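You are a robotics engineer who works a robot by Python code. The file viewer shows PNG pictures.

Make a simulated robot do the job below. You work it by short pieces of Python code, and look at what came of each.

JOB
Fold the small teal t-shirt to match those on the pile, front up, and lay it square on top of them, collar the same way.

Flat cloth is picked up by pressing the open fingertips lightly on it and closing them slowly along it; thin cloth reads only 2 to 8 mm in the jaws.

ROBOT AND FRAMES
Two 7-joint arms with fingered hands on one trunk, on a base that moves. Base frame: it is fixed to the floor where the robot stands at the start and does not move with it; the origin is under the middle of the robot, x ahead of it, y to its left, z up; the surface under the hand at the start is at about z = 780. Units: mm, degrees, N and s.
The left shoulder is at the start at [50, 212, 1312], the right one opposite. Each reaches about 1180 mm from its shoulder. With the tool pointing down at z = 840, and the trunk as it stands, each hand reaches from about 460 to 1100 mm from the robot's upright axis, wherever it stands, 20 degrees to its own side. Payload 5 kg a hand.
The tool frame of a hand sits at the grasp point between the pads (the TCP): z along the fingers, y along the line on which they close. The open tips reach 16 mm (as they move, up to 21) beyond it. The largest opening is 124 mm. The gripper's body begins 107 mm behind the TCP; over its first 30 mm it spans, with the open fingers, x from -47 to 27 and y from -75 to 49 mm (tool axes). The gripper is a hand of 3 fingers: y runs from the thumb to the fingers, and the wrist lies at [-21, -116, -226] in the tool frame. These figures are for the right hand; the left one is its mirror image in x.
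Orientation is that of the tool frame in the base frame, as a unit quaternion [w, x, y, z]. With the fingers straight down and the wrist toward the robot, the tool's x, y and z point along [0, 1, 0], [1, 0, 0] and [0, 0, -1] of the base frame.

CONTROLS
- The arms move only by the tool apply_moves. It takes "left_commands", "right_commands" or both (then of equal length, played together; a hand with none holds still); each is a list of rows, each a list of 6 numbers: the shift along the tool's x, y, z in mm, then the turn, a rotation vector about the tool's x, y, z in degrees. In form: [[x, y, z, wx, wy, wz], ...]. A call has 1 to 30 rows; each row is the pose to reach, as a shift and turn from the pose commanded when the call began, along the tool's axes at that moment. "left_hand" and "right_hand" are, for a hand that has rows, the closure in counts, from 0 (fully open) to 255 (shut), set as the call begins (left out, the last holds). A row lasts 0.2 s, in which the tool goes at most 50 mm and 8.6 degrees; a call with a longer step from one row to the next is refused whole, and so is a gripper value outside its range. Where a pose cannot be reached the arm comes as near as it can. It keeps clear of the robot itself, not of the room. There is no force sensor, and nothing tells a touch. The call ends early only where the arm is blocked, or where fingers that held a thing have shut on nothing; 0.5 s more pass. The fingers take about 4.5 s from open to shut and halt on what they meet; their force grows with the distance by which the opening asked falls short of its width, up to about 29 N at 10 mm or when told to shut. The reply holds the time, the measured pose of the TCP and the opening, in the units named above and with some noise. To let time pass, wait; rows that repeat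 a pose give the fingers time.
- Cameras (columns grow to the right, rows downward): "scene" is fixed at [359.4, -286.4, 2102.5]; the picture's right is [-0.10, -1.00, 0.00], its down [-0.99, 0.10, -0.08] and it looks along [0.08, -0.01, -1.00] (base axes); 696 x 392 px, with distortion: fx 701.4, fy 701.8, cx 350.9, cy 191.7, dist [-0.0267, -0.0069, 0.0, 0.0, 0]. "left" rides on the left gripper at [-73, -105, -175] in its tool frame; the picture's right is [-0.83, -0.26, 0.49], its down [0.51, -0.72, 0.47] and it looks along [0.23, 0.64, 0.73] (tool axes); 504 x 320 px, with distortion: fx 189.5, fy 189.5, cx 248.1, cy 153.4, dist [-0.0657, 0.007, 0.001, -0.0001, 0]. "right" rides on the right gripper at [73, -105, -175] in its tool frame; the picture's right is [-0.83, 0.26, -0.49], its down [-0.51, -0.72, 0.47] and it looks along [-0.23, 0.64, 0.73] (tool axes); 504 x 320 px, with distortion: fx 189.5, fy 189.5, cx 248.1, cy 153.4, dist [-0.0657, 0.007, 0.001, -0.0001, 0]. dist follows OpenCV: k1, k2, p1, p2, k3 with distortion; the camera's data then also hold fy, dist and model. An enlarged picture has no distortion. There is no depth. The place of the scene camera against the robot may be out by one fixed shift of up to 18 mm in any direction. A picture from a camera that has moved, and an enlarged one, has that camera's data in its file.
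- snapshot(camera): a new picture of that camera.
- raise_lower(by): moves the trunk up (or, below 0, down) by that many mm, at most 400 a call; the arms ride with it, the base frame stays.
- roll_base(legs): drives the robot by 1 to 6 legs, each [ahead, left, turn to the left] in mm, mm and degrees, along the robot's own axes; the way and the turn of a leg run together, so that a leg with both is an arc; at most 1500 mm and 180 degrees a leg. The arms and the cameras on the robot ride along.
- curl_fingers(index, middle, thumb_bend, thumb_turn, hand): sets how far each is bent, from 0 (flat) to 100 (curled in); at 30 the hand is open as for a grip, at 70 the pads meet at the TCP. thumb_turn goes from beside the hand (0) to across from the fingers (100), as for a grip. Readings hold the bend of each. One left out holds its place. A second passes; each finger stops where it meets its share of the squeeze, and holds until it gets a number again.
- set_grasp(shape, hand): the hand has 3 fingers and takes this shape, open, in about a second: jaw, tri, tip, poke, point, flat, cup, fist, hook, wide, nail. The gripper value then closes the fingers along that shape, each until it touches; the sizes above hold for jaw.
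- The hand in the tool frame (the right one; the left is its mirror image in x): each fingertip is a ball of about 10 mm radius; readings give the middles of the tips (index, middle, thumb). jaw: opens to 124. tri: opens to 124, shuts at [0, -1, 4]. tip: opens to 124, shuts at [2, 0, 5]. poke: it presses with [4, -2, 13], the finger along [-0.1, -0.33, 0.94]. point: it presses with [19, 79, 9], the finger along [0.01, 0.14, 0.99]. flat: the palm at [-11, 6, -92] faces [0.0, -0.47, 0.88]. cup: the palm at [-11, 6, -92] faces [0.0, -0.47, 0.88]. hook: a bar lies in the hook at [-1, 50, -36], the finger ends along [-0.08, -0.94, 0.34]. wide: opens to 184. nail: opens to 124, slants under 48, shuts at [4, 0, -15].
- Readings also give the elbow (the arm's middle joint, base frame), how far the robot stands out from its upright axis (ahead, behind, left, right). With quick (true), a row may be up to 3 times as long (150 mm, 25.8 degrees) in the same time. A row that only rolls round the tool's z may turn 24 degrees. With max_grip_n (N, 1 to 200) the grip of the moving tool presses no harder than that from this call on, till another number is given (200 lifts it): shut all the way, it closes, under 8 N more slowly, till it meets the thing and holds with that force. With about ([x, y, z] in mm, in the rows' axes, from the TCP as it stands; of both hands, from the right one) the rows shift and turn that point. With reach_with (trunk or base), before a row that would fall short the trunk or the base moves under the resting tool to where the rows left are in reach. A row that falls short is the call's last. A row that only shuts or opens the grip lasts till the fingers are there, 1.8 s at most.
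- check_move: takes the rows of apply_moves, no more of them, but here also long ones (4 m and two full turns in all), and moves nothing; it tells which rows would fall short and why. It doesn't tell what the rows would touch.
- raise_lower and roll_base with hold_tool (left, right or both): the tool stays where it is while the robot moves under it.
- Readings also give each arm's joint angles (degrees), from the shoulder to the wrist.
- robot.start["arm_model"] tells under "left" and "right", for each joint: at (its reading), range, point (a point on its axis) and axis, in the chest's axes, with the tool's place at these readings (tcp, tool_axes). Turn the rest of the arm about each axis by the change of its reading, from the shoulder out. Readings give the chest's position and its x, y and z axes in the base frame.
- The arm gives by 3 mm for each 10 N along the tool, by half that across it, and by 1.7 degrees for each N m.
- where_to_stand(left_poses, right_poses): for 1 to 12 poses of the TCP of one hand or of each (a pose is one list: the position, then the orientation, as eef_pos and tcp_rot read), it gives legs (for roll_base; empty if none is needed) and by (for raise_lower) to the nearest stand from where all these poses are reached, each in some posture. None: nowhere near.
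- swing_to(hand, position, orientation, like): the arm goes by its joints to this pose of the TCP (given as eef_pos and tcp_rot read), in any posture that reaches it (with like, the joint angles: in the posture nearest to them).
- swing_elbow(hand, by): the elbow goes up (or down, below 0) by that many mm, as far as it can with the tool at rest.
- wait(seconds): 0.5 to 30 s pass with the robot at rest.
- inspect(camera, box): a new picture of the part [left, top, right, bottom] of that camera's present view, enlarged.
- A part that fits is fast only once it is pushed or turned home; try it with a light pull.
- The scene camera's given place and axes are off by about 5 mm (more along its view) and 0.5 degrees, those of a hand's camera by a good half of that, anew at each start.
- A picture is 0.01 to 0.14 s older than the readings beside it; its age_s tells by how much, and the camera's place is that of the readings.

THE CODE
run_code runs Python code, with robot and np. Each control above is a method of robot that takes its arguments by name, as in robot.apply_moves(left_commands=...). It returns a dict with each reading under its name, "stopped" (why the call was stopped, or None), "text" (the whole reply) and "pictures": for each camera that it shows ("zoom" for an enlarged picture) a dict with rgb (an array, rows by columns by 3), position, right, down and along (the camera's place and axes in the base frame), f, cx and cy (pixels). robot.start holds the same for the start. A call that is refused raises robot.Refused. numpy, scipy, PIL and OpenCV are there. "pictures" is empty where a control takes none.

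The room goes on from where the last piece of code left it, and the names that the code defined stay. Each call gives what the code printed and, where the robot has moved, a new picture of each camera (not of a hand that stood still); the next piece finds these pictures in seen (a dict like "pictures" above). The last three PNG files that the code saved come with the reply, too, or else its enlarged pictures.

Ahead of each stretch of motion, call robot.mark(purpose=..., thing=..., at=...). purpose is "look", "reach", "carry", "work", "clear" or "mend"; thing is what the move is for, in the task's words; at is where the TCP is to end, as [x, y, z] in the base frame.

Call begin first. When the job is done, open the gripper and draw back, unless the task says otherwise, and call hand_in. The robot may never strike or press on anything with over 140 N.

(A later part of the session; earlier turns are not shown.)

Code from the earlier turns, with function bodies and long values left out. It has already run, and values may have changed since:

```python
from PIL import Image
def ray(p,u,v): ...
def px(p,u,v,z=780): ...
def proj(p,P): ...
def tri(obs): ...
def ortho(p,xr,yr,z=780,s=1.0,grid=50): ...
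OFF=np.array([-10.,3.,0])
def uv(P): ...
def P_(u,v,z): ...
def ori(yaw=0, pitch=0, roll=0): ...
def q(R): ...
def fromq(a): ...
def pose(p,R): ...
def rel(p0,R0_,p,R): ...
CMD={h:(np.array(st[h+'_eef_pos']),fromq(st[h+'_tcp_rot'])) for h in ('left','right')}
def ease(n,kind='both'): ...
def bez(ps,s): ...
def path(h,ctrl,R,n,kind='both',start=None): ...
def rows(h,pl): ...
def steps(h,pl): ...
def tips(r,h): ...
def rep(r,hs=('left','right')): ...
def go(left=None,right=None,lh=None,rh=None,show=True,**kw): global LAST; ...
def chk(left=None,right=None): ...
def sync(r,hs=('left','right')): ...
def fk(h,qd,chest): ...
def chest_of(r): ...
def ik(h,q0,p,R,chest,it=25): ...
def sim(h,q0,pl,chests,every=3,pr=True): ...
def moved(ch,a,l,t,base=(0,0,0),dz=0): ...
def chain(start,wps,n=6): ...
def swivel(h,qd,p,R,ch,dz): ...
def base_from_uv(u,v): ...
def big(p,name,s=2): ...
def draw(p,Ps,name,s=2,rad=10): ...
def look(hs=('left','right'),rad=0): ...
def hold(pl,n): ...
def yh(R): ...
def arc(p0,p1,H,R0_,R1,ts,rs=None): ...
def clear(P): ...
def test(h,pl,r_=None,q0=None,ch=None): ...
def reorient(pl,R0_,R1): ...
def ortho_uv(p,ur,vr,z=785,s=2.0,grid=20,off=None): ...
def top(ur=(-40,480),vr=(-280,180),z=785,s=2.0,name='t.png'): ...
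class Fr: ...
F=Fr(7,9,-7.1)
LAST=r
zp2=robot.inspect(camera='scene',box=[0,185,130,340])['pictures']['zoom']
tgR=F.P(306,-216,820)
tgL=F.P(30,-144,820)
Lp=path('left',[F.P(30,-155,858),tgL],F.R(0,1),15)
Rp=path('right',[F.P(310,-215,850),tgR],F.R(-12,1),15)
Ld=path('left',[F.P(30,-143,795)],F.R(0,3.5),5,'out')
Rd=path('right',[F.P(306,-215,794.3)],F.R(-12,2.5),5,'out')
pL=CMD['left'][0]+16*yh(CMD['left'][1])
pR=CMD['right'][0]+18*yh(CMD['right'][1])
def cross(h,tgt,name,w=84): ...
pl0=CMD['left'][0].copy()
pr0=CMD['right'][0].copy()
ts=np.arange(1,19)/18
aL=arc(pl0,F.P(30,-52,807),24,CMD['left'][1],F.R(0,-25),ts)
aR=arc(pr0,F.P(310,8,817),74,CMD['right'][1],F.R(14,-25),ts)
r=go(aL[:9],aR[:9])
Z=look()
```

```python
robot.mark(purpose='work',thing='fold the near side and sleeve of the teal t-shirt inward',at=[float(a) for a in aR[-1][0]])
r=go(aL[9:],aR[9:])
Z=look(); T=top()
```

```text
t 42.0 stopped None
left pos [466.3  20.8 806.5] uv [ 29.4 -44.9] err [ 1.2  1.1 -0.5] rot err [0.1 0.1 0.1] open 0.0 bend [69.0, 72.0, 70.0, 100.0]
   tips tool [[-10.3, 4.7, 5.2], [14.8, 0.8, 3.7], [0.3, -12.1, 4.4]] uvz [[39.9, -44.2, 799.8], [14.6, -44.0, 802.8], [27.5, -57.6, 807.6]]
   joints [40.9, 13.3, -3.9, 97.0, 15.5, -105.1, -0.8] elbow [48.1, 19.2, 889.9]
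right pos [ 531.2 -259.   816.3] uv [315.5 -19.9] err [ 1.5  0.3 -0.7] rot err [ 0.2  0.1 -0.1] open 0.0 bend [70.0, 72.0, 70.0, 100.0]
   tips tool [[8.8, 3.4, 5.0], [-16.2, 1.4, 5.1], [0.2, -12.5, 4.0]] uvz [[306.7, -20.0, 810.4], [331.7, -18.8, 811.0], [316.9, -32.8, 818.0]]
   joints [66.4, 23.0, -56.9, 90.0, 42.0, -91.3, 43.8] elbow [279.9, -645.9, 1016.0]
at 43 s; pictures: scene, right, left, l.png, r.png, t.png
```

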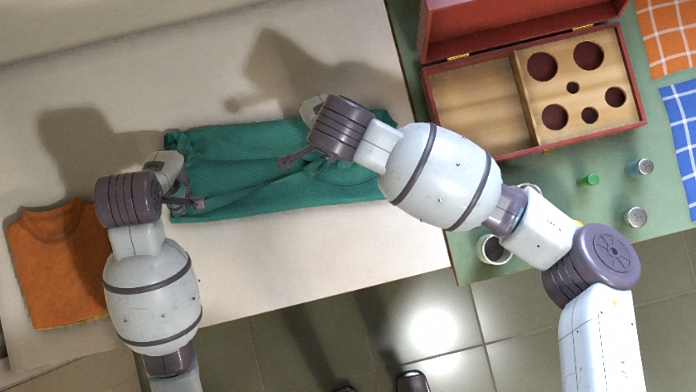

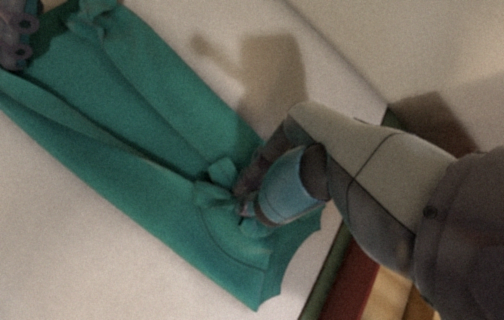

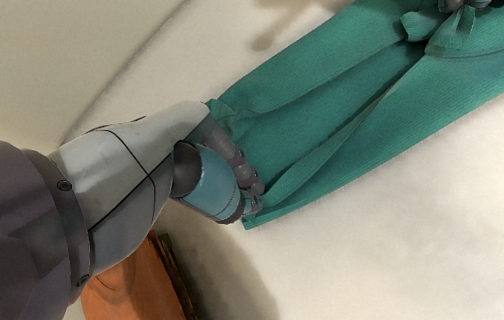

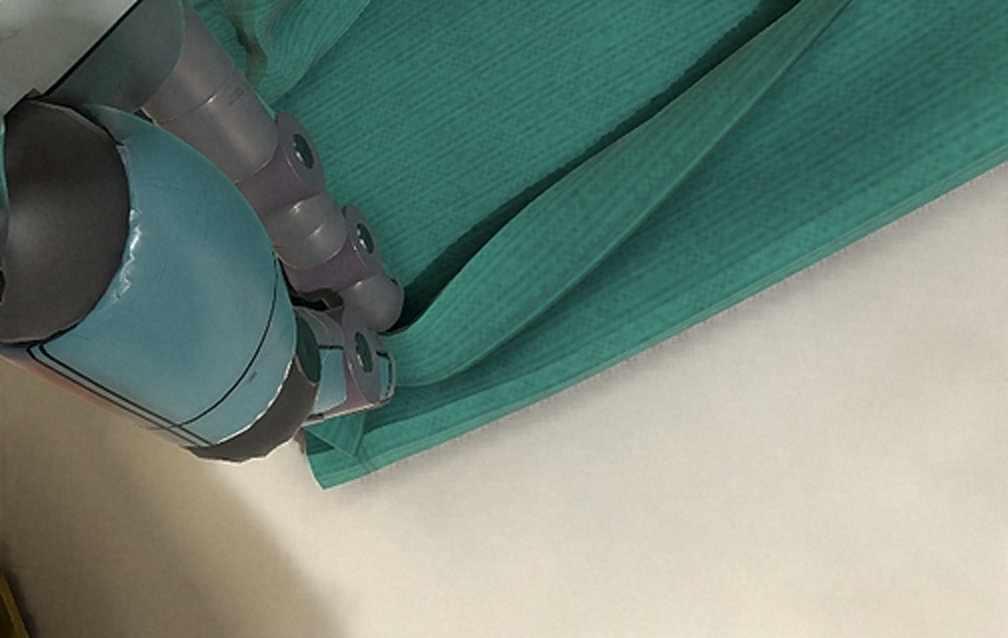

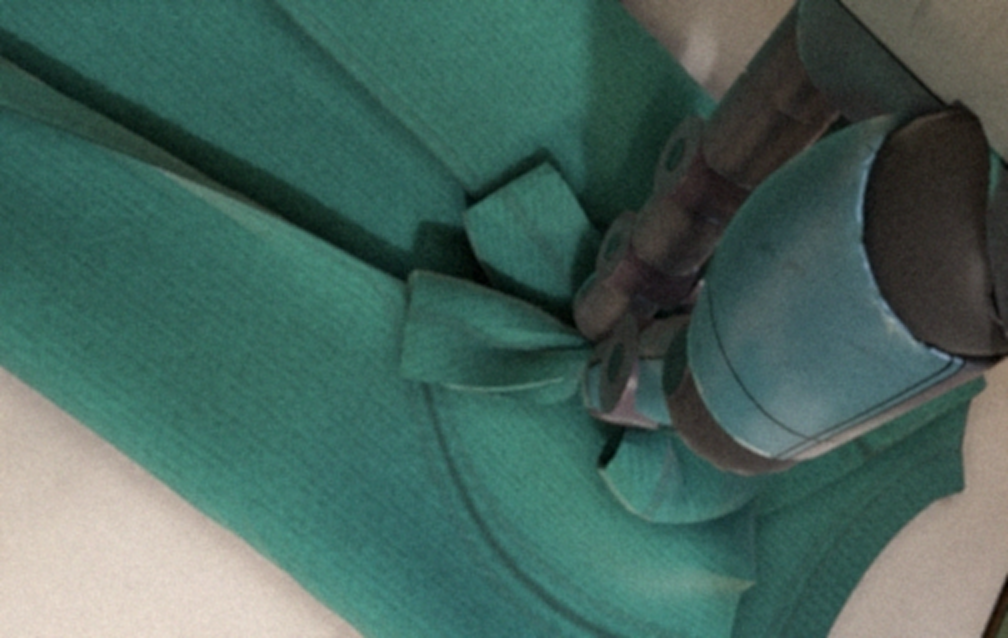

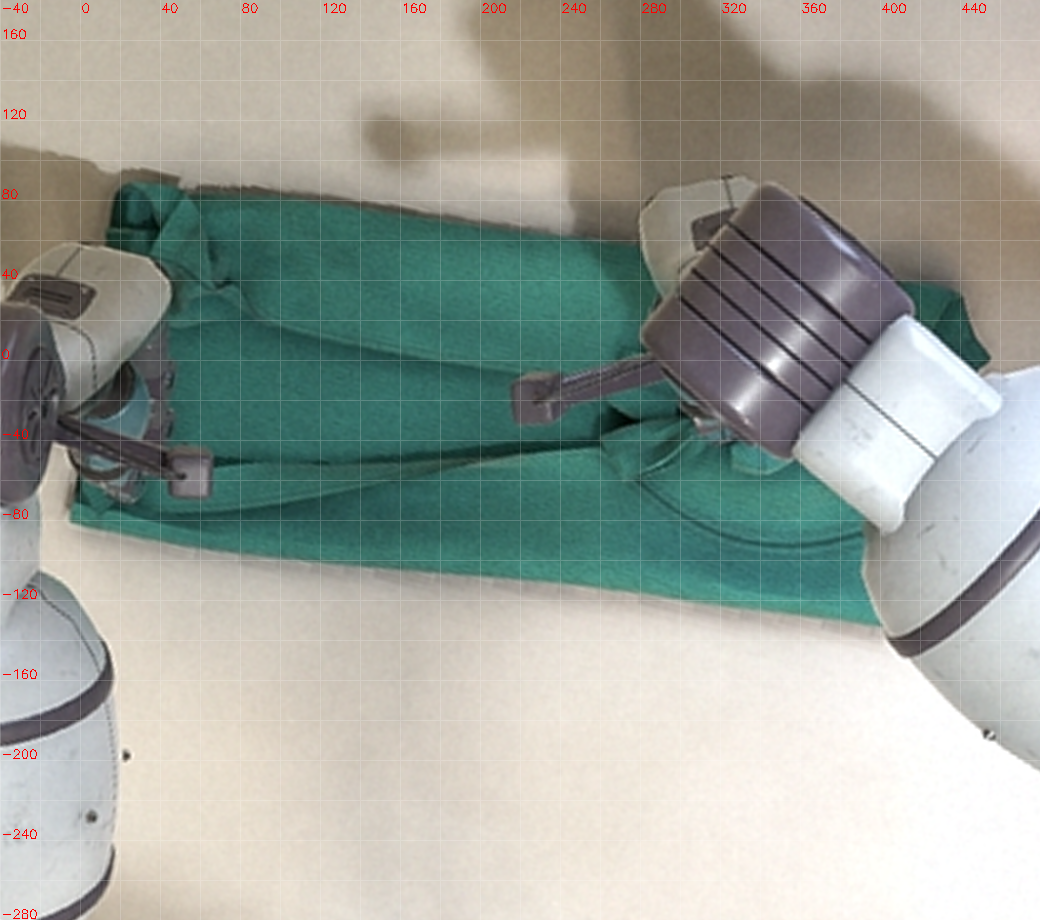

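```python
def up(h,dz): p=CMD[h][0].copy(); p[2]+=dz; return p
Lr=path('left',[up('left',6)],CMD['left'][1],4,'lin'); Rr=path('right',[up('right',6)],CMD['right'][1],4,'lin')
Lr+=path('left',[F.P(30,-50,850),F.P(15,-70,885)],F.R(-20,0),8,start=Lr[-1])
Rr+=path('right',[F.P(310,10,860),F.P(320,-40,900)],F.R(30,5),8,start=Rr[-1])
test('left',Lr);test('right',Rr);chk(Lr,Rr)
robot.mark(purpose='clear',thing='near side of the teal t-shirt',at=[float(a) for a in Rr[-1][0]])
r=go(Lr,Rr,lh=180,rh=180)
T=top()
zl=robot.inspect(camera='left',box=[200,0,504,250])['pictures']['zoom']; big(zl,'l.png')
zr=robot.inspect(camera='right',box=[60,40,380,300])['pictures']['zoom']; big(zr,'r.png')
```

```text
left clear jars/wall/pile+table [475. 240. 105.] at [ 0 11  0] elbow 97.0 114.0 j6 -106.0 j7 -19.0 -1.0 err 0.1 end [ 32.  17.   5. 114.  34. -92. -19.]
right clear jars/wall/pile+table [105. 656. 164.] at [0 3 0] elbow 91.0 119.0 j6 -92.0 j7 42.0 44.0 err 0.2 end [ 59.  37. -56. 119.  27. -74.  42.]
L steps (np.float64(13.0), np.float64(5.4))
R steps (np.float64(16.4), np.float64(5.7))
every row is in reach
t 48.8 stopped None
left pos [447.8  34.5 884.5] uv [ 13.2 -61.3] err [ 1.   0.1 -0.5] rot err [-0.2  0.   0.1] open 35.6 bend [58.0, 59.0, 59.0, 100.0]
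   tips tool [[-8.1, 27.4, 4.4], [15.9, 26.8, 5.4], [0.1, -29.2, 3.5]] uvz [[32.9, -40.6, 880.1], [11.3, -30.2, 879.1], [-0.1, -87.3, 881.0]]
   joints [32.0, 17.1, 5.8, 113.8, 33.9, -92.2, -19.4] elbow [-27.0, 45.1, 873.7]
right pos [ 483.3 -270.   899.5] uv [319.7 -68.8] err [ 1.4  0.1 -0.5] rot err [-0.2  0.1  0.2] open 36.4 bend [58.0, 58.0, 59.0, 100.0]
   tips tool [[7.9, 28.2, 4.9], [-16.9, 27.8, 5.6], [-0.1, -29.0, 3.4]] uvz [[301.3, -45.7, 897.0], [324.2, -36.3, 896.3], [331.0, -95.1, 893.7]]
   joints [59.5, 37.0, -56.6, 118.9, 27.2, -73.8, 42.0] elbow [223.1, -760.1, 1016.8]
at 49 s; pictures: scene, right, left, t.png, l.png, r.png
```

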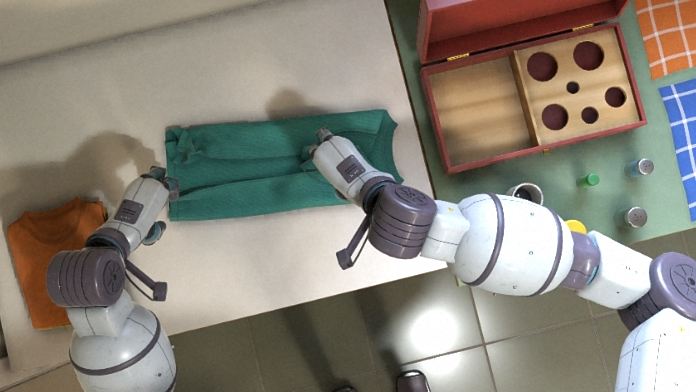

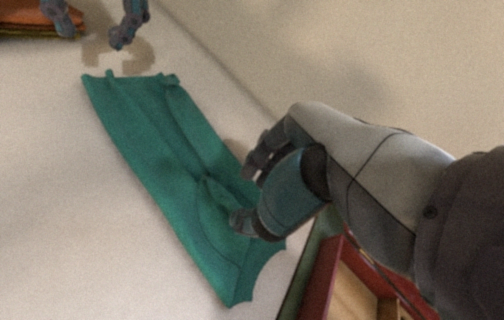

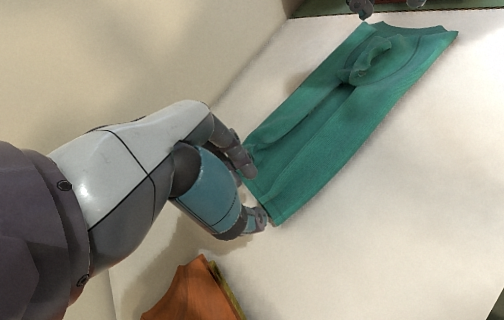

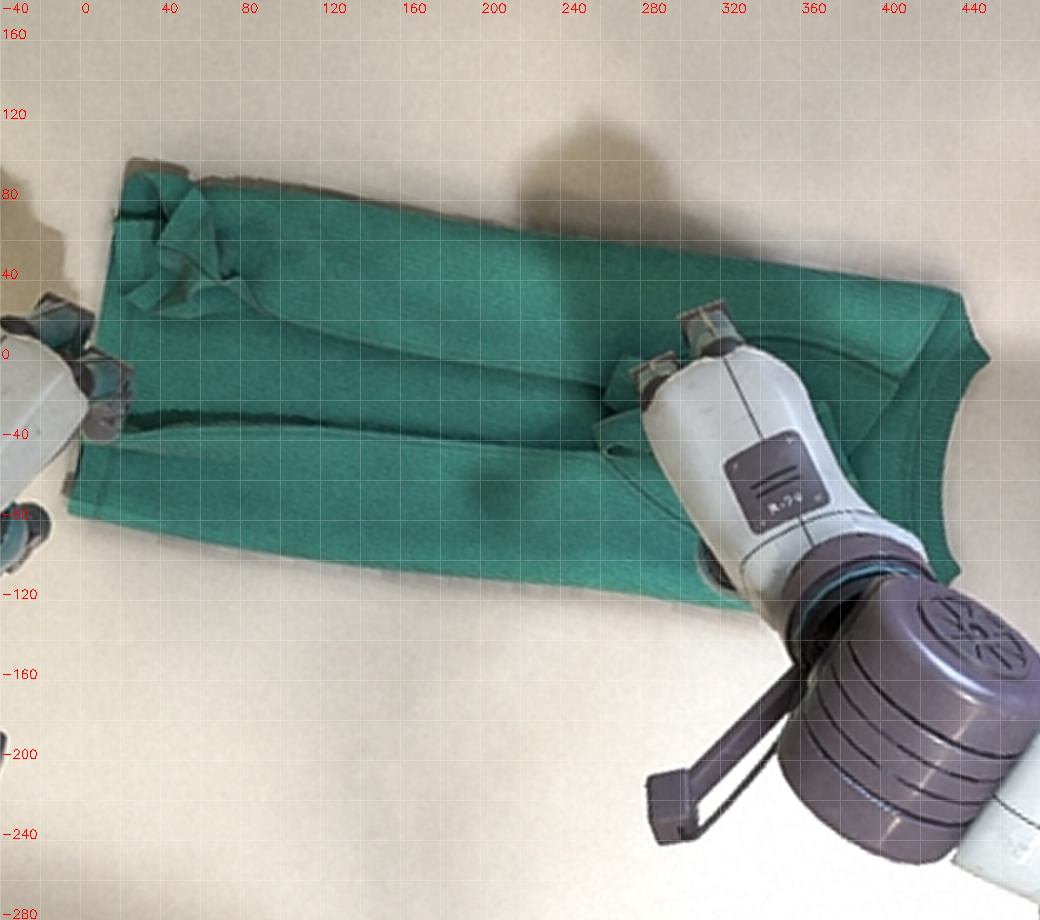

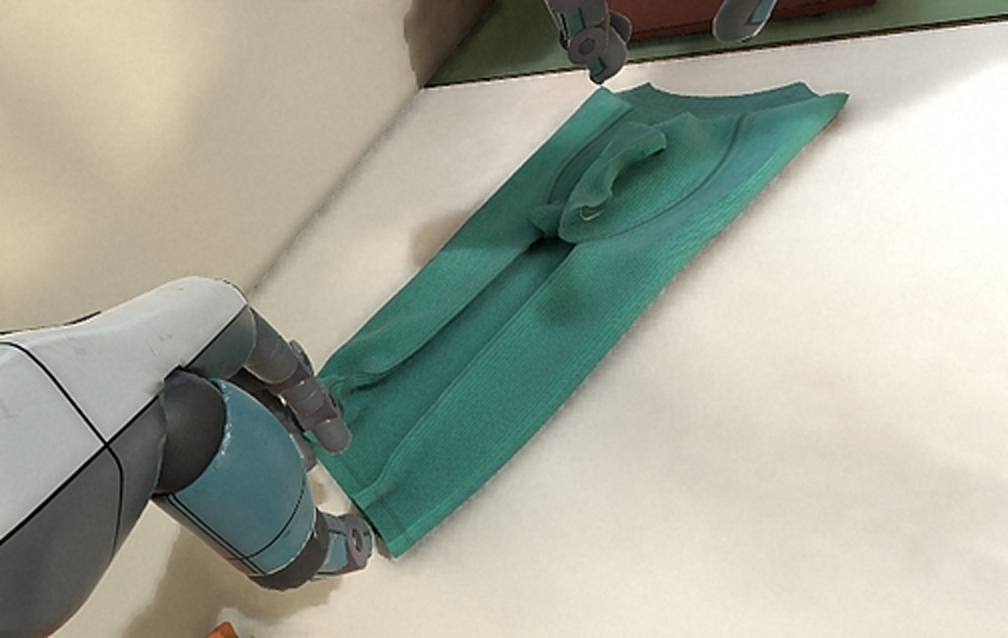

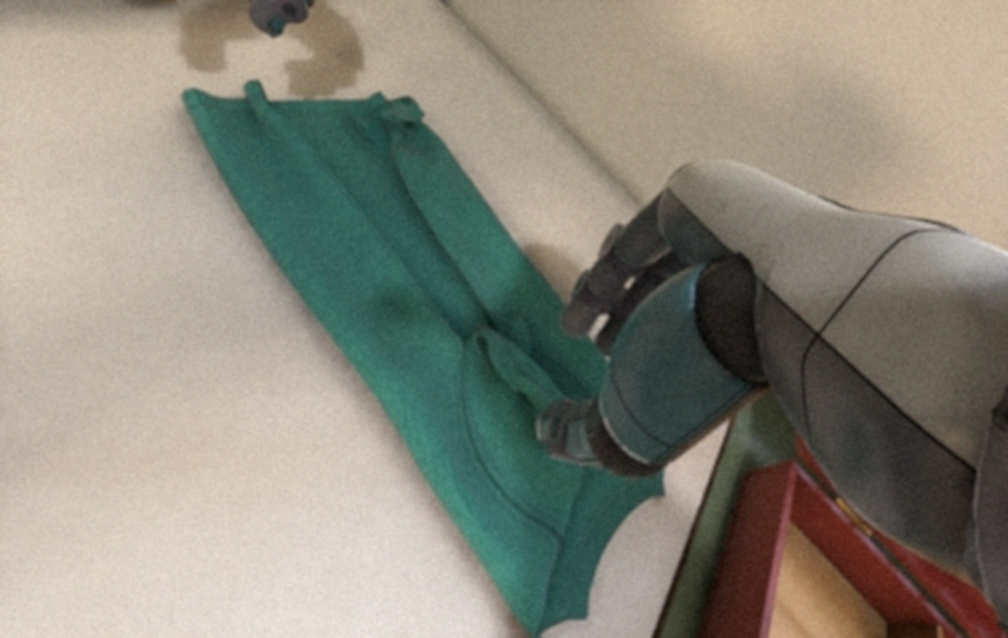

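```python
za=robot.inspect(camera='left',box=[325,25,409,95])['pictures']['zoom']; big(za,'a.png')
zb=robot.inspect(camera='right',box=[70,50,190,125])['pictures']['zoom']; big(zb,'b.png')
zc=robot.inspect(camera='right',box=[170,150,290,230])['pictures']['zoom']; big(zc,'c.png')
```

```text
at 49 s; pictures: a.png, b.png, c.png
```

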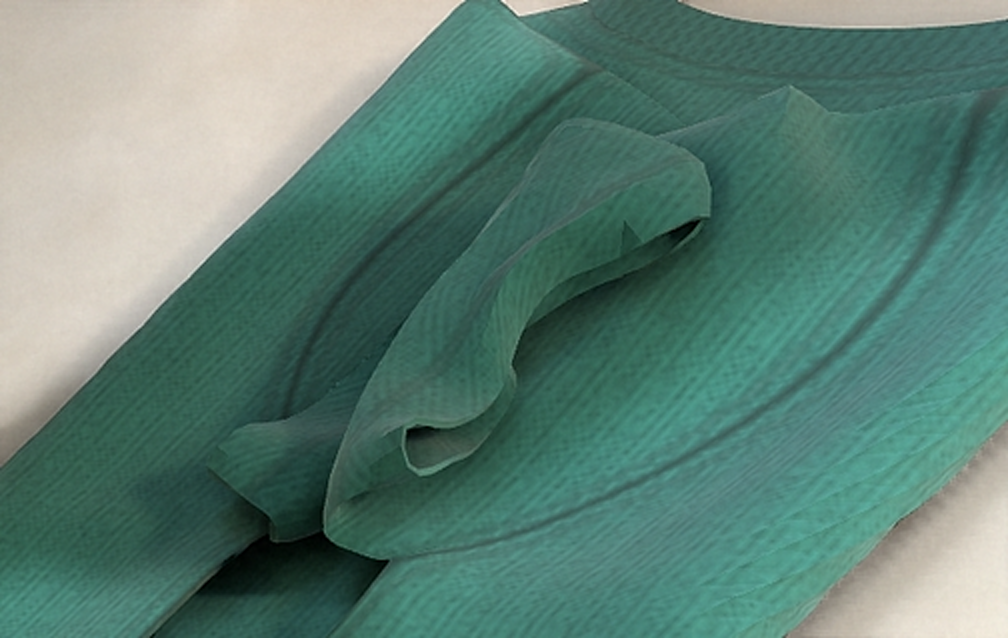

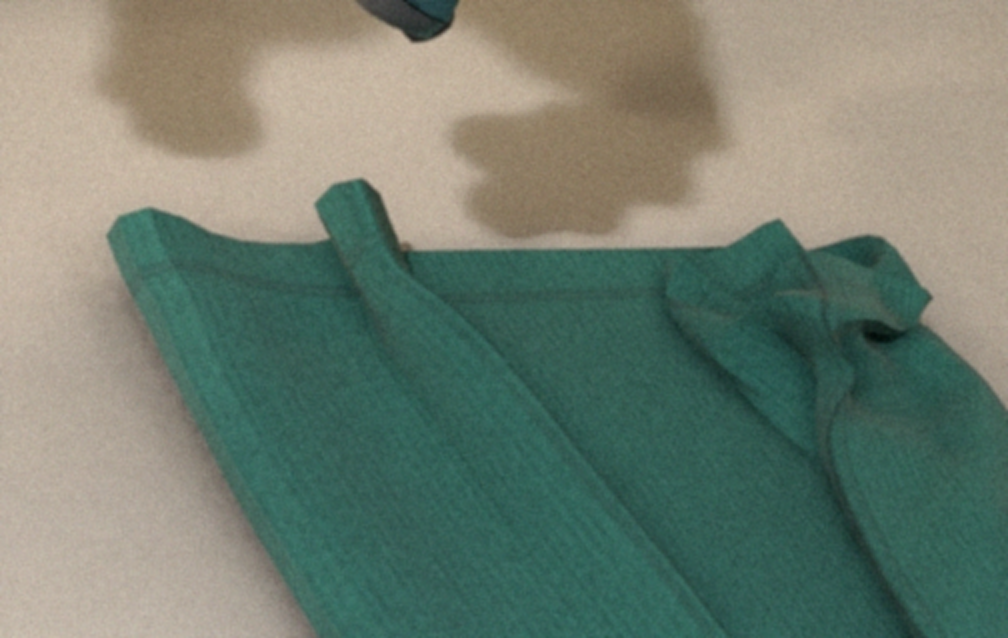

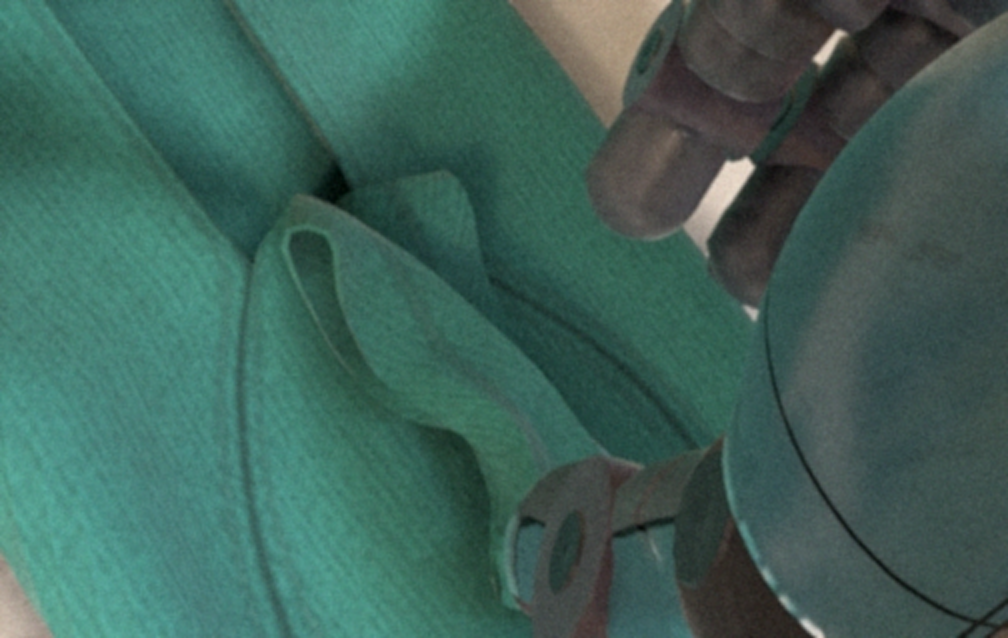

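```python
def T2(*obs):
    X,res=tri([(p,a/2,b/2) for p,a,b in obs]); return F.ab(X).round(0),round(X[2]),res
print('cuff low corner',T2((za,412,472),(zc,292,228)))
print('cuff mid dent',T2((za,515,365),(zc,455,430)))
print('pit near',T2((za,386,560),(zc,250,262)))
print('tail1 corner',T2((za,245,428),(zc,445,172)))
print('curl base low',T2((za,326,532),(zc,296,195)))
print('shoulder corner',T2((zl,850,95),(zr,540,636)))
print('hem near corner',T2((zl,396,557),(zr,185,97)))
Ssc=robot.snapshot(camera='scene')['pictures']['scene']
for z in (810,820,830):
    print(z,'cuff tip',F.ab(px(za,708/2,215/2,z)).round(0),'top',F.ab(px(za,570/2,120/2,z)).round(0))
for n,(u,v) in {'hemFar':(22,92),'hemNear':(-6,-76),'far160':(160,77),'near160':(160,-103),'far300':(300,55),'near300':(300,-120),'shFar':(439,33),'neckF':(454,1),'neckN':(440,-106)}.items(): print(n,F.ab(P_(u,v,785)).round(0))
# pile height
Lx=seen['left']
zq=robot.inspect(camera='left',box=[130,240,260,320])['pictures']['zoom']; big(zq,'a.png')
zw=robot.inspect(camera='right',box=[0,0,100,63])['pictures']['zoom']; big(zw,'b.png')
```

```text
cuff low corner (array([261., -26.]), 815, array([1.2, 1.2]))
cuff mid dent (array([311., -11.]), 795, array([0.4, 0.4]))
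pit near (array([258., -23.]), 793, array([2.8, 2.8]))
tail1 corner (array([266.,  16.]), 811, array([1.7, 1.7]))
curl base low (array([253., -13.]), 803, array([1.6, 1.6]))
shoulder corner (array([426., -88.]), 786, array([0., 0.]))
hem near corner (array([  2., -87.]), 788, array([3.2, 3.2]))
810 cuff tip [339. -29.] top [361.  13.]
820 cuff tip [327. -35.] top [349.   5.]
830 cuff tip [316. -42.] top [336.  -3.]
hemFar [ 5. 84.]
hemNear [ -2. -86.]
far160 [143.  86.]
near160 [166. -92.]
far300 [285.  82.]
near300 [307. -92.]
shFar [426.  77.]
neckF [445.  47.]
neckN [444. -61.]
at 49 s; pictures: a.png, b.png
```

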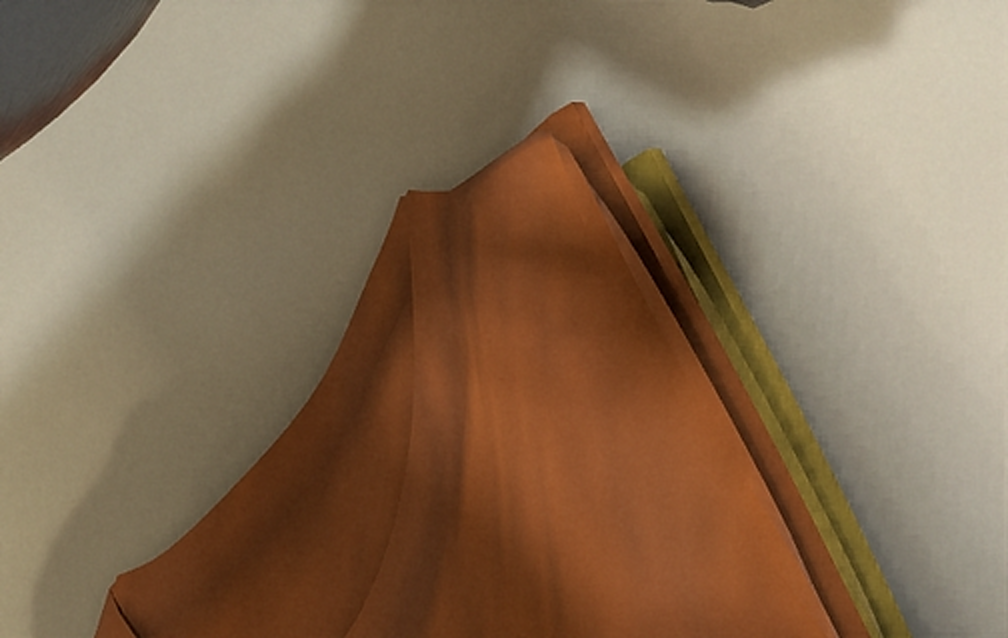

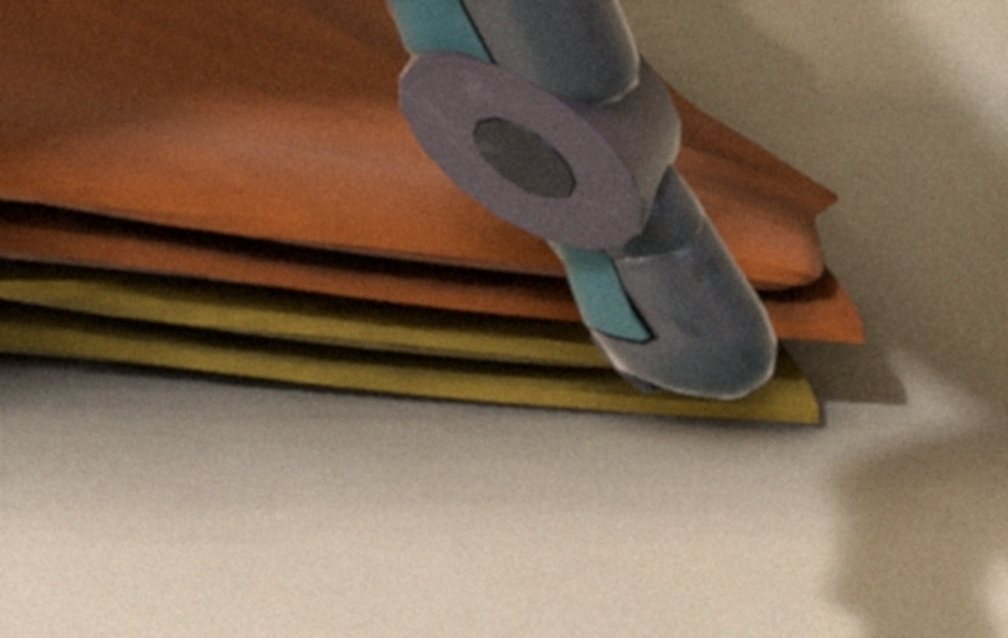

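```python
def shifted(p): d=dict(p); d['position']=np.array(p['position'])+OFF; return d
def sc_uv(u,v,z,p): return proj(shifted(p),P_(u,v,z))
zp2s=shifted(zp2)
for n,(u,v),a,b in [('neckR',(-160,6.5),(405,193),(838,198)),('neckL',(-259,3.5),(115,580),None),('shoulderR',(-120.5,-20),(557,138),(820,275)),('hemR',(-114.5,-13.5),(582,103),(863,340)),('yellowR',(-109,-25),(660,150),(822,422))]:
    s=sc_uv(u,v,808,zp2)
    obs=[(zp2s,*s),(zq,a[0]/2,a[1]/2)]+([(zw,b[0]/2,b[1]/2)] if b else [])
    X,res=tri(obs); print(n,uv(X).round(1),X[2].round(1),res)
    if b: X,res=tri(obs[1:]); print('   hands only',uv(X).round(1),X[2].round(1),res)
```

```text
neckR [-160.2    5.1] 805.2 [2.1 4.5 6.1]
   hands only [-152.4   -1. ] 811.4 [4.7 4.7]
neckL [-258.7    4.6] 806.7 [1.1 1.1]
shoulderR [-118.2  -21.4] 811.5 [1.3 3.2 3.7]
   hands only [-113.9  -24.5] 815.2 [3.1 3.1]
hemR [-116.4  -13.7] 799.1 [1.8 4.2 5.5]
   hands only [-111.3  -17.8] 803.8 [4.4 4.4]
yellowR [-118.6  -22.7] 776.4 [2.2 3.6 5.4]
   hands only [-113.6  -27. ] 781.5 [4.1 4.1]
at 49 s; pictures: none, as the robot has not moved
```

```python
S=Fr(*(F.o+F.M@[2,-1]),-7.9)      # strip frame: origin at the hem's middle
UC=250
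def turn_path(Fa,Fb,piv,a,b,z,yaw,pitch,ss,late=1.0):
    pa=Fa.o+Fa.M@piv; pb=Fb.o+Fb.M@piv; out=[]
    for s in ss:
        ang=Fa.ang+(Fb.ang-Fa.ang)*s; G=Fr(0,0,ang); G.o=pa+(pb-pa)*s**late-G.M@piv
        out.append((G.P(a,b,z),G.R(yaw,pitch)))
    return out
S2=Fr(UC,-325,90)
pre=path('left',[S.P(150,-30,905),S.P(306,0,890),S.P(306,0,845)],S.R(-85,3),14)
tp=turn_path(S,S2,np.array([250,0]),306,-10,804,-85,3,ease(18),1.6)
qL=test('left',pre+tp); sim('left',LAST['left_joint angles'],pre+tp,chest_of(LAST),8)
ch=chest_of(LAST); bs=LAST['robot x, y, heading']; print('robot uv',uv([bs[0],bs[1],0]))
def foldposes(sgn,p0=55,p1=-15):
    u=UC+sgn*56
    return [(P_(u,-345,795),ori(0,p0,sgn*18)),(P_(u,-303,788),ori(0,p0,sgn*18)),(P_(u,-220,900),ori(0,35,sgn*18)),(P_(u,-100,970),ori(0,10,sgn*18)),(P_(u,20,900),ori(0,-8,sgn*18)),(P_(u,85,815),ori(0,p1,sgn*18))]
for p0,p1 in [(55,-15),(65,-25)]:
    print(p0,p1)
    plL=chain(tp[-1],[(P_(200,-200,900),ori(0,30,-10))]+foldposes(-1,p0,p1),5); plR=chain(CMD['right'],[(P_(320,-330,900),ori(0,40,10))]+foldposes(1,p0,p1),5)
    test('left',plL,q0=qL); test('right',plR)
    sim('left',qL,plL,ch,5); sim('right',LAST['right_joint angles'],plR,ch,5)
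    chk([pre[-1],tp[8],tp[-1]]+plL[4::5],[plR[4]]*3+plR[4::5])
```

```text
left clear jars/wall/pile+table [252. 246.  81.] at [31  0 24] elbow 88.0 114.0 j6 -96.0 j7 -61.0 14.0 err 0.2 end [ 29. -10. -12. 106. -19. -78.  14.]
left 8 [ 44.  10. -14. 103.  45. -94. -38.] elbow uvz [   8. -437.] 894.0 wrist [125. -67.] 1106.0 e0.000
left 16 [ 46.   7. -21.  89.  52. -91. -58.] elbow uvz [  31. -421.] 900.0 wrist [183. -23.] 1023.0 e0.001
left 24 [ 36.   1. -15. 101.  18. -78. -18.] elbow uvz [  86. -496.] 862.0 wrist [ 205. -101.] 1023.0 e0.000
left 32 [ 29. -10. -12. 106. -19. -78.  14.] elbow uvz [ 172. -550.] 854.0 wrist [ 250. -148.] 1023.0 e0.000
robot uv [ 290.84107196 -711.93971258]
55 -15
left clear jars/wall/pile+table [279. 283. 101.] at [ 0 20 34] elbow 83.0 140.0 j6 -93.0 j7 12.0 26.0 err 0.2 end [ 50.   7. -11.  83.  22. -86.  21.]
right clear jars/wall/pile+table [102. 698. 162.] at [33  4 34] elbow 81.0 144.0 j6 -79.0 j7 49.0 116.0 err 0.2 end [ 66.  23. -52.  81.  44. -70.  49.]
left 5 [ -2.   3. -11. 140.  -5. -50.  13.] elbow uvz [  59. -808.] 855.0 wrist [ 140. -410.] 1031.0 e0.000
left 10 [-28.   9.  -9. 124.  -5.  18.  14.] elbow uvz [   9. -989.] 967.0 wrist [ 104. -582.] 819.0 e0.001
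left 15 [-23.   9.  -9. 121.  -4.  15.  15.] elbow uvz [   8. -954.] 938.0 wrist [ 104. -540.] 812.0 e0.000
left 20 [ -7.  13. -10. 140.   2. -37.  20.] elbow uvz [ -24. -839.] 878.0 wrist [ 104. -434.] 1004.0 e0.000
left 25 [ 29.  12. -10. 132.  16. -87.  26.] elbow uvz [ -10. -554.] 853.0 wrist [ 104. -250.] 1155.0 e0.000
left 30 [ 44.   9. -10. 104.  21. -93.  25.] elbow uvz [  13. -435.] 894.0 wrist [104. -66.] 1122.0 e0.000
left 35 [ 50.   7. -11.  83.  22. -86.  21.] elbow uvz [  29. -391.] 919.0 wrist [104.  27.] 1046.0 e0.000
right 5 [ 15.  43. -67. 144. -61. -71.  80.] elbow uvz [ 803. -680.] 937.0 wrist [ 380. -559.] 993.0 e0.000
right 10 [ 13.  43. -71. 122. -93. -62. 115.] elbow uvz [ 806. -696.] 941.0 wrist [ 396. -582.] 819.0 e0.000
right 15 [ 16.  42. -70. 120. -90. -60. 116.] elbow uvz [ 800. -675.] 935.0 wrist [ 396. -540.] 812.0 e0.000
right 20 [ 29.  43. -60. 138. -36. -62.  83.] elbow uvz [ 808. -589.] 949.0 wrist [ 396. -434.] 1004.0 e0.000
right 25 [ 54.  37. -51. 130.  18. -79.  70.] elbow uvz [ 773. -422.] 998.0 wrist [ 396. -250.] 1155.0 e0.000
right 30 [ 63.  30. -50. 102.  38. -76.  59.] elbow uvz [ 717. -353.] 1015.0 wrist [396. -66.] 1122.0 e0.000
right 35 [ 66.  23. -52.  81.  44. -70.  49.] elbow uvz [ 664. -324.] 1014.0 wrist [396.  27.] 1046.0 e0.000
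L steps (np.float64(302.7), np.float64(65.9))
R steps (np.float64(259.8), np.float64(40.6))
every row is in reach
65 -25
left clear jars/wall/pile+table [279. 278. 101.] at [ 0 20 33] elbow 75.0 140.0 j6 -93.0 j7 12.0 27.0 err 0.2 end [ 55.   7. -12.  75.  25. -93.  22.]
right clear jars/wall/pile+table [106. 698. 167.] at [31  4 31] elbow 73.0 144.0 j6 -79.0 j7 46.0 123.0 err 0.2 end [ 69.  20. -51.  73.  51. -77.  46.]
left 5 [ -2.   3. -11. 140.  -5. -50.  13.] elbow uvz [  59. -808.] 855.0 wrist [ 140. -410.] 1031.0 e0.000
left 10 [-26.   7.  -8. 117.  -6.  32.  13.] elbow uvz [  21. -979.] 957.0 wrist [ 104. -582.] 778.0 e0.000
left 15 [-21.   8.  -9. 115.  -6.  29.  14.] elbow uvz [  21. -946.] 929.0 wrist [ 104. -540.] 771.0 e0.000
left 20 [ -7.  14. -11. 140.   2. -37.  21.] elbow uvz [ -28. -838.] 879.0 wrist [ 104. -434.] 1004.0 e0.000
left 25 [ 29.  12. -10. 132.  16. -87.  27.] elbow uvz [ -16. -553.] 854.0 wrist [ 104. -250.] 1155.0 e0.000
left 30 [ 44.   9. -11. 104.  22. -92.  25.] elbow uvz [   9. -434.] 895.0 wrist [104. -66.] 1122.0 e0.000
left 35 [ 55.   7. -12.  75.  25. -93.  22.] elbow uvz [  33. -356.] 945.0 wrist [104.  68.] 1052.0 e0.000
right 5 [ 15.  43. -67. 144. -61. -71.  80.] elbow uvz [ 803. -680.] 937.0 wrist [ 380. -559.] 993.0 e0.000
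right 10 [  14.   42.  -73.  116. -106.  -67.  122.] elbow uvz [ 797. -691.] 933.0 wrist [ 396. -582.] 778.0 e0.000
right 15 [  17.   41.  -71.  114. -103.  -64.  123.] elbow uvz [ 790. -670.] 927.0 wrist [ 396. -540.] 771.0 e0.000
right 20 [ 28.  43. -60. 138. -36. -62.  83.] elbow uvz [ 806. -591.] 947.0 wrist [ 396. -434.] 1004.0 e0.000
right 25 [ 54.  37. -50. 130.  18. -79.  69.] elbow uvz [ 772. -423.] 995.0 wrist [ 396. -250.] 1155.0 e0.000
right 30 [ 63.  29. -50. 102.  38. -77.  58.] elbow uvz [ 715. -354.] 1013.0 wrist [396. -66.] 1122.0 e0.000
right 35 [ 69.  20. -51.  73.  51. -77.  46.] elbow uvz [ 639. -302.] 1028.0 wrist [396.  68.] 1052.0 e0.000
L steps (np.float64(302.7), np.float64(65.9))
R steps (np.float64(259.8), np.float64(40.6))
every row is in reach
at 49 s; pictures: scene
```

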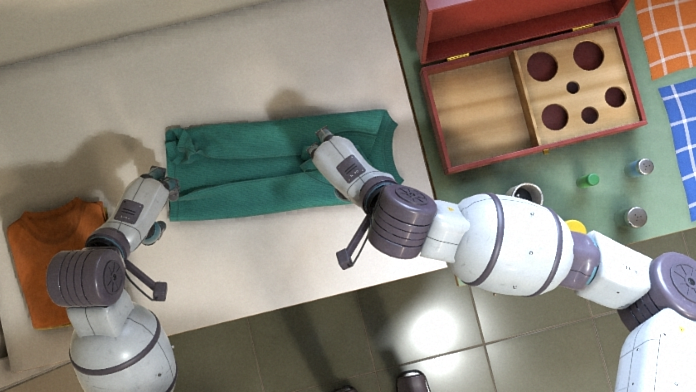

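```python
for upz in (0,60,100):
    q0=swivel('left',LAST['left_joint angles'],*CMD['left'],ch,upz) if upz else LAST['left_joint angles']
    print('up',upz,uv(fk('left',q0,ch)[2][3]).round(0))
    pl=pre+tp+chain(tp[-1],[(P_(200,-200,900),ori(0,30,-10))]+foldposes(-1,60,-20),5)
    pl+=chain(pl[-1],[(P_(100,-100,900),ori(0,10)),(P_(60,-345,795),ori(0,60)),(P_(60,-300,790),ori(0,60)),(P_(0,-200,1060),ori(0,5)),(P_(-207,-200,1050),ori(0,0)),(P_(-207,-100,980),ori(0,-15)),(P_(-207,-20,840),ori(0,-35))],5)
    qd,out=sim('left',q0,pl,ch,pr=False)
    E=np.array([list(uv(P[3]))+[P[3][2]] for _,P in out]); print(' elbow min u,v,z',E.min(0).round(0),E.argmin(0),'until fold end',E[:67].min(0).round(0)); test('left',pl,q0=q0)
```

```text
up 0 [ -64. -529.]
 elbow min u,v,z [-400. -995.  835.] [93 76 34] until fold end [ -61. -985.  835.]
left clear jars/wall/pile+table [252. -92.  81.] at [31 93 24] elbow 75.0 144.0 j6 -96.0 j7 -61.0 104.0 err 40.7 end [ 100.   59. -103.   75.   90.  -66.   17.]
up 60 [-190. -540.]
 elbow min u,v,z [-400. -993.  840.] [93 41 33] until fold end [-186. -993.  840.]
left clear jars/wall/pile+table [286. -92.  85.] at [31 93 29] elbow 75.0 144.0 j6 -86.0 j7 -55.0 131.0 err 40.7 end [ 100.   59. -103.   75.   90.  -66.   17.]
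up 100 [-240. -537.]
 elbow min u,v,z [-400. -987.  854.] [93 41 33] until fold end [-236. -987.  854.]
left clear jars/wall/pile+table [286. -92.  88.] at [31 93 31] elbow 75.0 144.0 j6 -83.0 j7 -53.0 124.0 err 40.8 end [ 100.   59. -103.   75.   90.  -66.   17.]
at 49 s; pictures: none, as the robot has not moved
```

```python
Lp=path('left',[S.P(120,-30,905),S.P(306,0,895),S.P(306,2,845)],S.R(-85,3),14)
Rp=path('right',[P_(350,-200,930),P_(370,-330,880)],ori(0,35,18),14)
test('left',Lp);test('right',Rp);chk(Lp,Rp)
print(min(np.linalg.norm(a[0]-b[0]) for a,b in zip(Lp,Rp)))
robot.mark(purpose='reach',thing='curled cuff in the middle of the teal t-shirt',at=[float(a) for a in Lp[-1][0]])
r=go(Lp,Rp,lh=135,rh=160)
Z=look(('left',)); T=top(ur=(-40,480),vr=(-200,160))
zr=cross('right',S.P(306,-10,810),'r.png',130)
t=tips(r,'left'); print([S.ab(a).round(1) for a in t]); draw(Z['left'],[np.r_[a[:2],812] for a in t],'l.png',rad=3)
```

```text
left clear jars/wall/pile+table [367. 245. 101.] at [13  0 13] elbow 88.0 114.0 j6 -96.0 j7 -60.0 -20.0 err 0.3 end [ 50.   7. -21.  88.  56. -96. -60.]
right clear jars/wall/pile+table [133. 713. 188.] at [0 0 0] elbow 121.0 144.0 j6 -73.0 j7 43.0 97.0 err 8.6 end [ 15.  56. -63. 144. -54. -61.  97.]
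L steps (np.float64(37.5), np.float64(6.4))
R steps (np.float64(26.0), np.float64(3.7))
right hand would fall short: row 10, 11, 12, 13, 14 (row 10: joint 4 at its end (1 is at the shoulder); short by 25.0 mm and 3.0 degrees; the last pose is in reach with the trunk moved by 50.0 mm; with reach_with the robot looks for a place from which the rows are in reach)
216.37066927793248
t 51.4 stopped None
left pos [ 513.1 -233.3  871.8] uv [287.6 -34.2] err [-5.3 24.2 26.8] rot err [ 0.8  0.5 14.3] open 55.8 bend [51.0, 51.0, 52.0, 100.0]
   tips tool [[-8.3, 39.7, 4.8], [15.8, 38.7, 4.7], [0.9, -38.4, 4.2]] uvz [[328.3, -34.5, 868.5], [322.5, -11.0, 868.5], [249.9, -40.9, 866.2]]
   joints [48.9, 12.9, -23.1, 96.1, 54.4, -90.5, -43.5] elbow [104.9, 12.0, 918.0]
right pos [ 310.9 -331.4  901.8] uv [ 356.4 -248.1] err [79.1 25.  21.8] rot err [-8.   6.8  5. ] open 44.6 bend [55.0, 55.0, 56.0, 100.0]
   tips tool [[8.4, 33.6, 4.9], [-16.3, 33.2, 4.5], [0.2, -34.6, 3.7]] uvz [[342.5, -218.4, 913.9], [366.3, -213.2, 910.0], [360.0, -277.2, 883.1]]
   joints [26.3, 50.5, -53.2, 143.8, -19.0, -62.1, 71.2] elbow [24.9, -875.0, 990.0]
[array([322.2,   2.1]), array([313.3,  24.5]), array([245.5, -15.1])]
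at 51 s; pictures: scene, right, left, t.png, r.png, l.png
```

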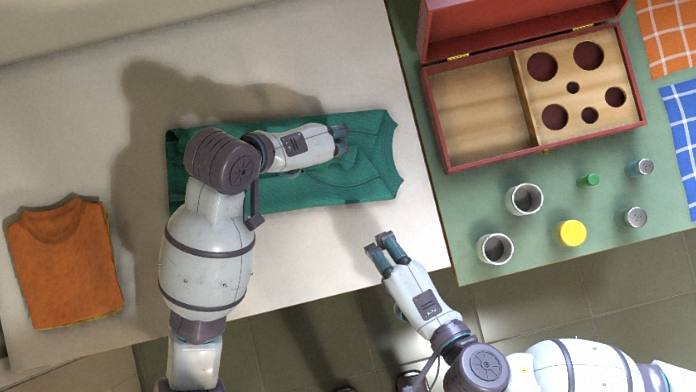

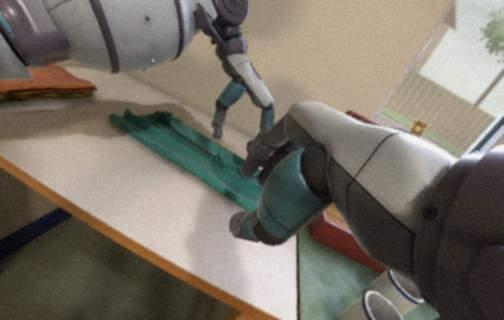

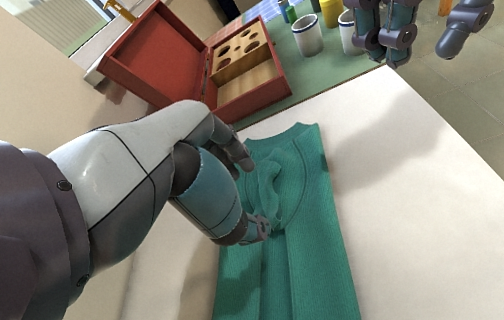

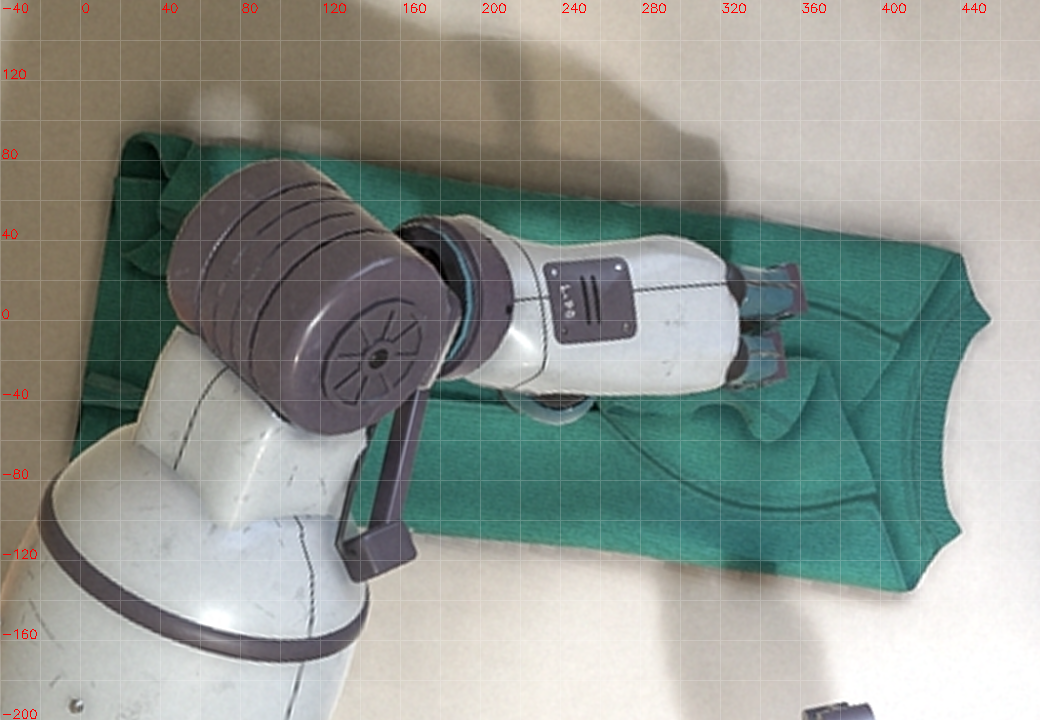

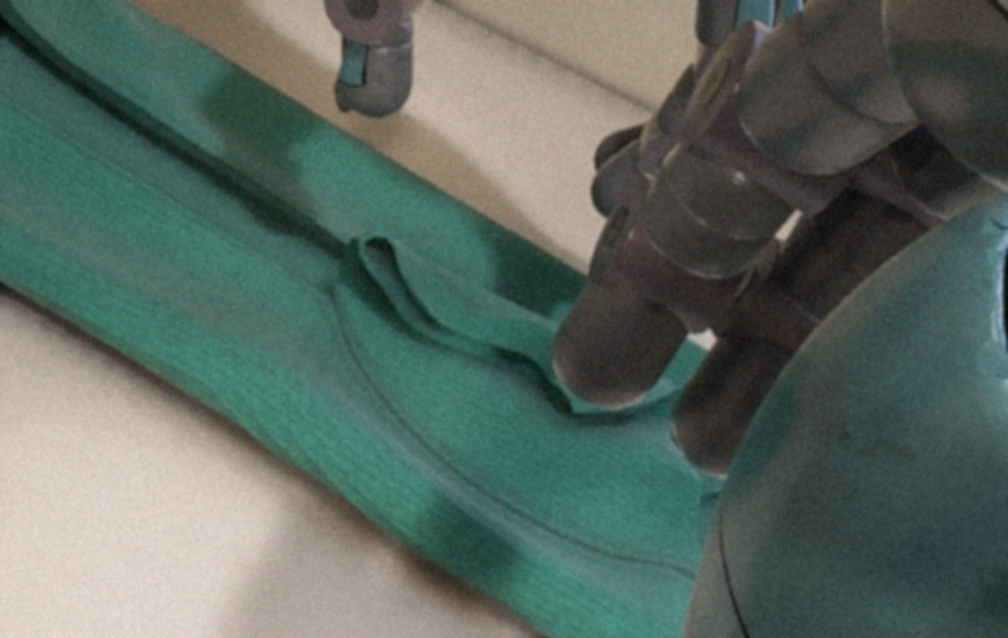

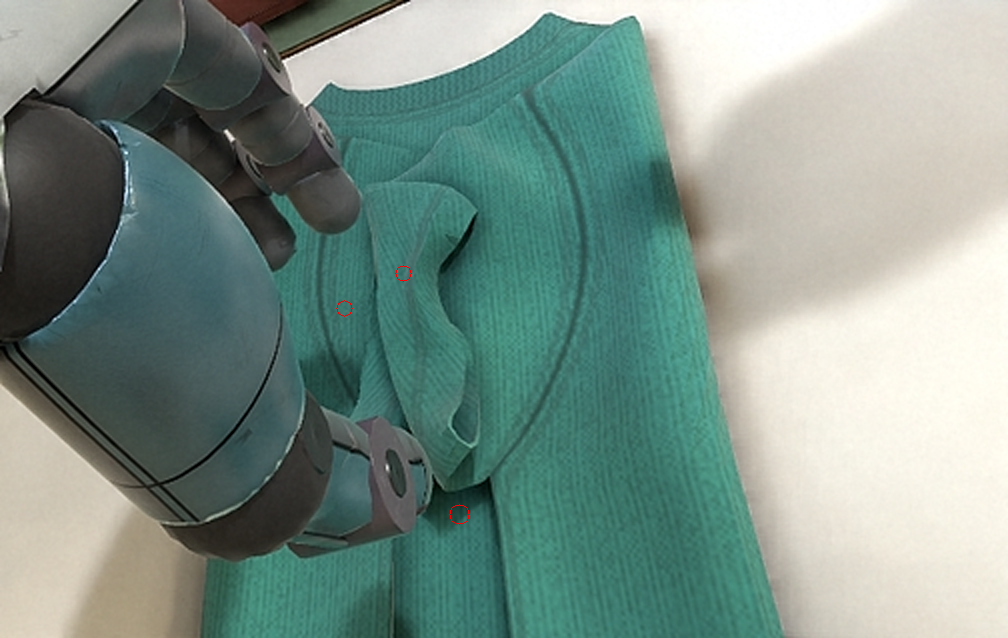

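```python
print(r['text'])
print(Lp[9][0],Rp[9][0],Rp[8][0])
rr=robot.check_move(right_commands=[[0,0,0,0,0,0]]); print(rr['text'])
print(tips(r,'right').round(0))
```

```text
time: 51.4
left_eef_pos: [513.1, -233.3, 871.8]
left_tcp_rot: [0.019, 0.985, 0.169, 0.0]
left_opening: 55.8
left_shape: jaw
left_bend: [51.0, 51.0, 52.0, 100.0]
left_fingertips: [[-8.3, 39.7, 4.8], [15.8, 38.7, 4.7], [0.9, -38.4, 4.2]]
left_joint angles: [48.9, 12.9, -23.1, 96.1, 54.4, -90.5, -43.5]
left_elbow: [104.9, 12.0, 918.0]
right_eef_pos: [310.9, -331.4, 901.8]
right_tcp_rot: [0.064, 0.56, 0.791, 0.238]
right_opening: 44.6
right_shape: jaw
right_bend: [55.0, 55.0, 56.0, 100.0]
right_fingertips: [[8.4, 33.6, 4.9], [-16.3, 33.2, 4.5], [0.2, -34.6, 3.7]]
right_joint angles: [26.3, 50.5, -53.2, 143.8, -19.0, -62.1, 71.2]
right_elbow: [24.9, -875.0, 990.0]
right hand out of reach, approached as far as the arm can: row 10 (row 10: joint 4 at its end (1 is at the shoulder); short by 25.0 mm and 3.0 degrees)
left joints allow a turn about the tool's z of: [160.0, -100.0]
right joints allow a turn about the tool's z of: [0.0, -310.0]
trunk travel left (down, up): [-499.0, 65.0]
robot x, y, heading: [-157.5, -331.5, 8.1]
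stands out: [740.0, 260.0, 390.0, 650.0]
chest position: [-128.6, -327.5, 1318.6]
chest axes: [[0.9331, 0.1271, -0.3364], [-0.135, 0.9908, 0.0], [0.3334, 0.0454, 0.9417]]
[ 513.16770272 -233.28883742  872.30998306] [ 287.11280943 -339.14188384  898.13555576] [ 309.15193827 -331.98862273  903.20807019]
every row is in reach
right fingertips at the last pose, as now bent (base frame): [[339.0, -314.0, 913.0], [347.0, -336.0, 909.0], [284.0, -339.0, 882.0]]
[[ 338. -313.  914.]
 [ 347. -336.  910.]
 [ 283. -339.  883.]]
at 51 s; pictures: scene
```

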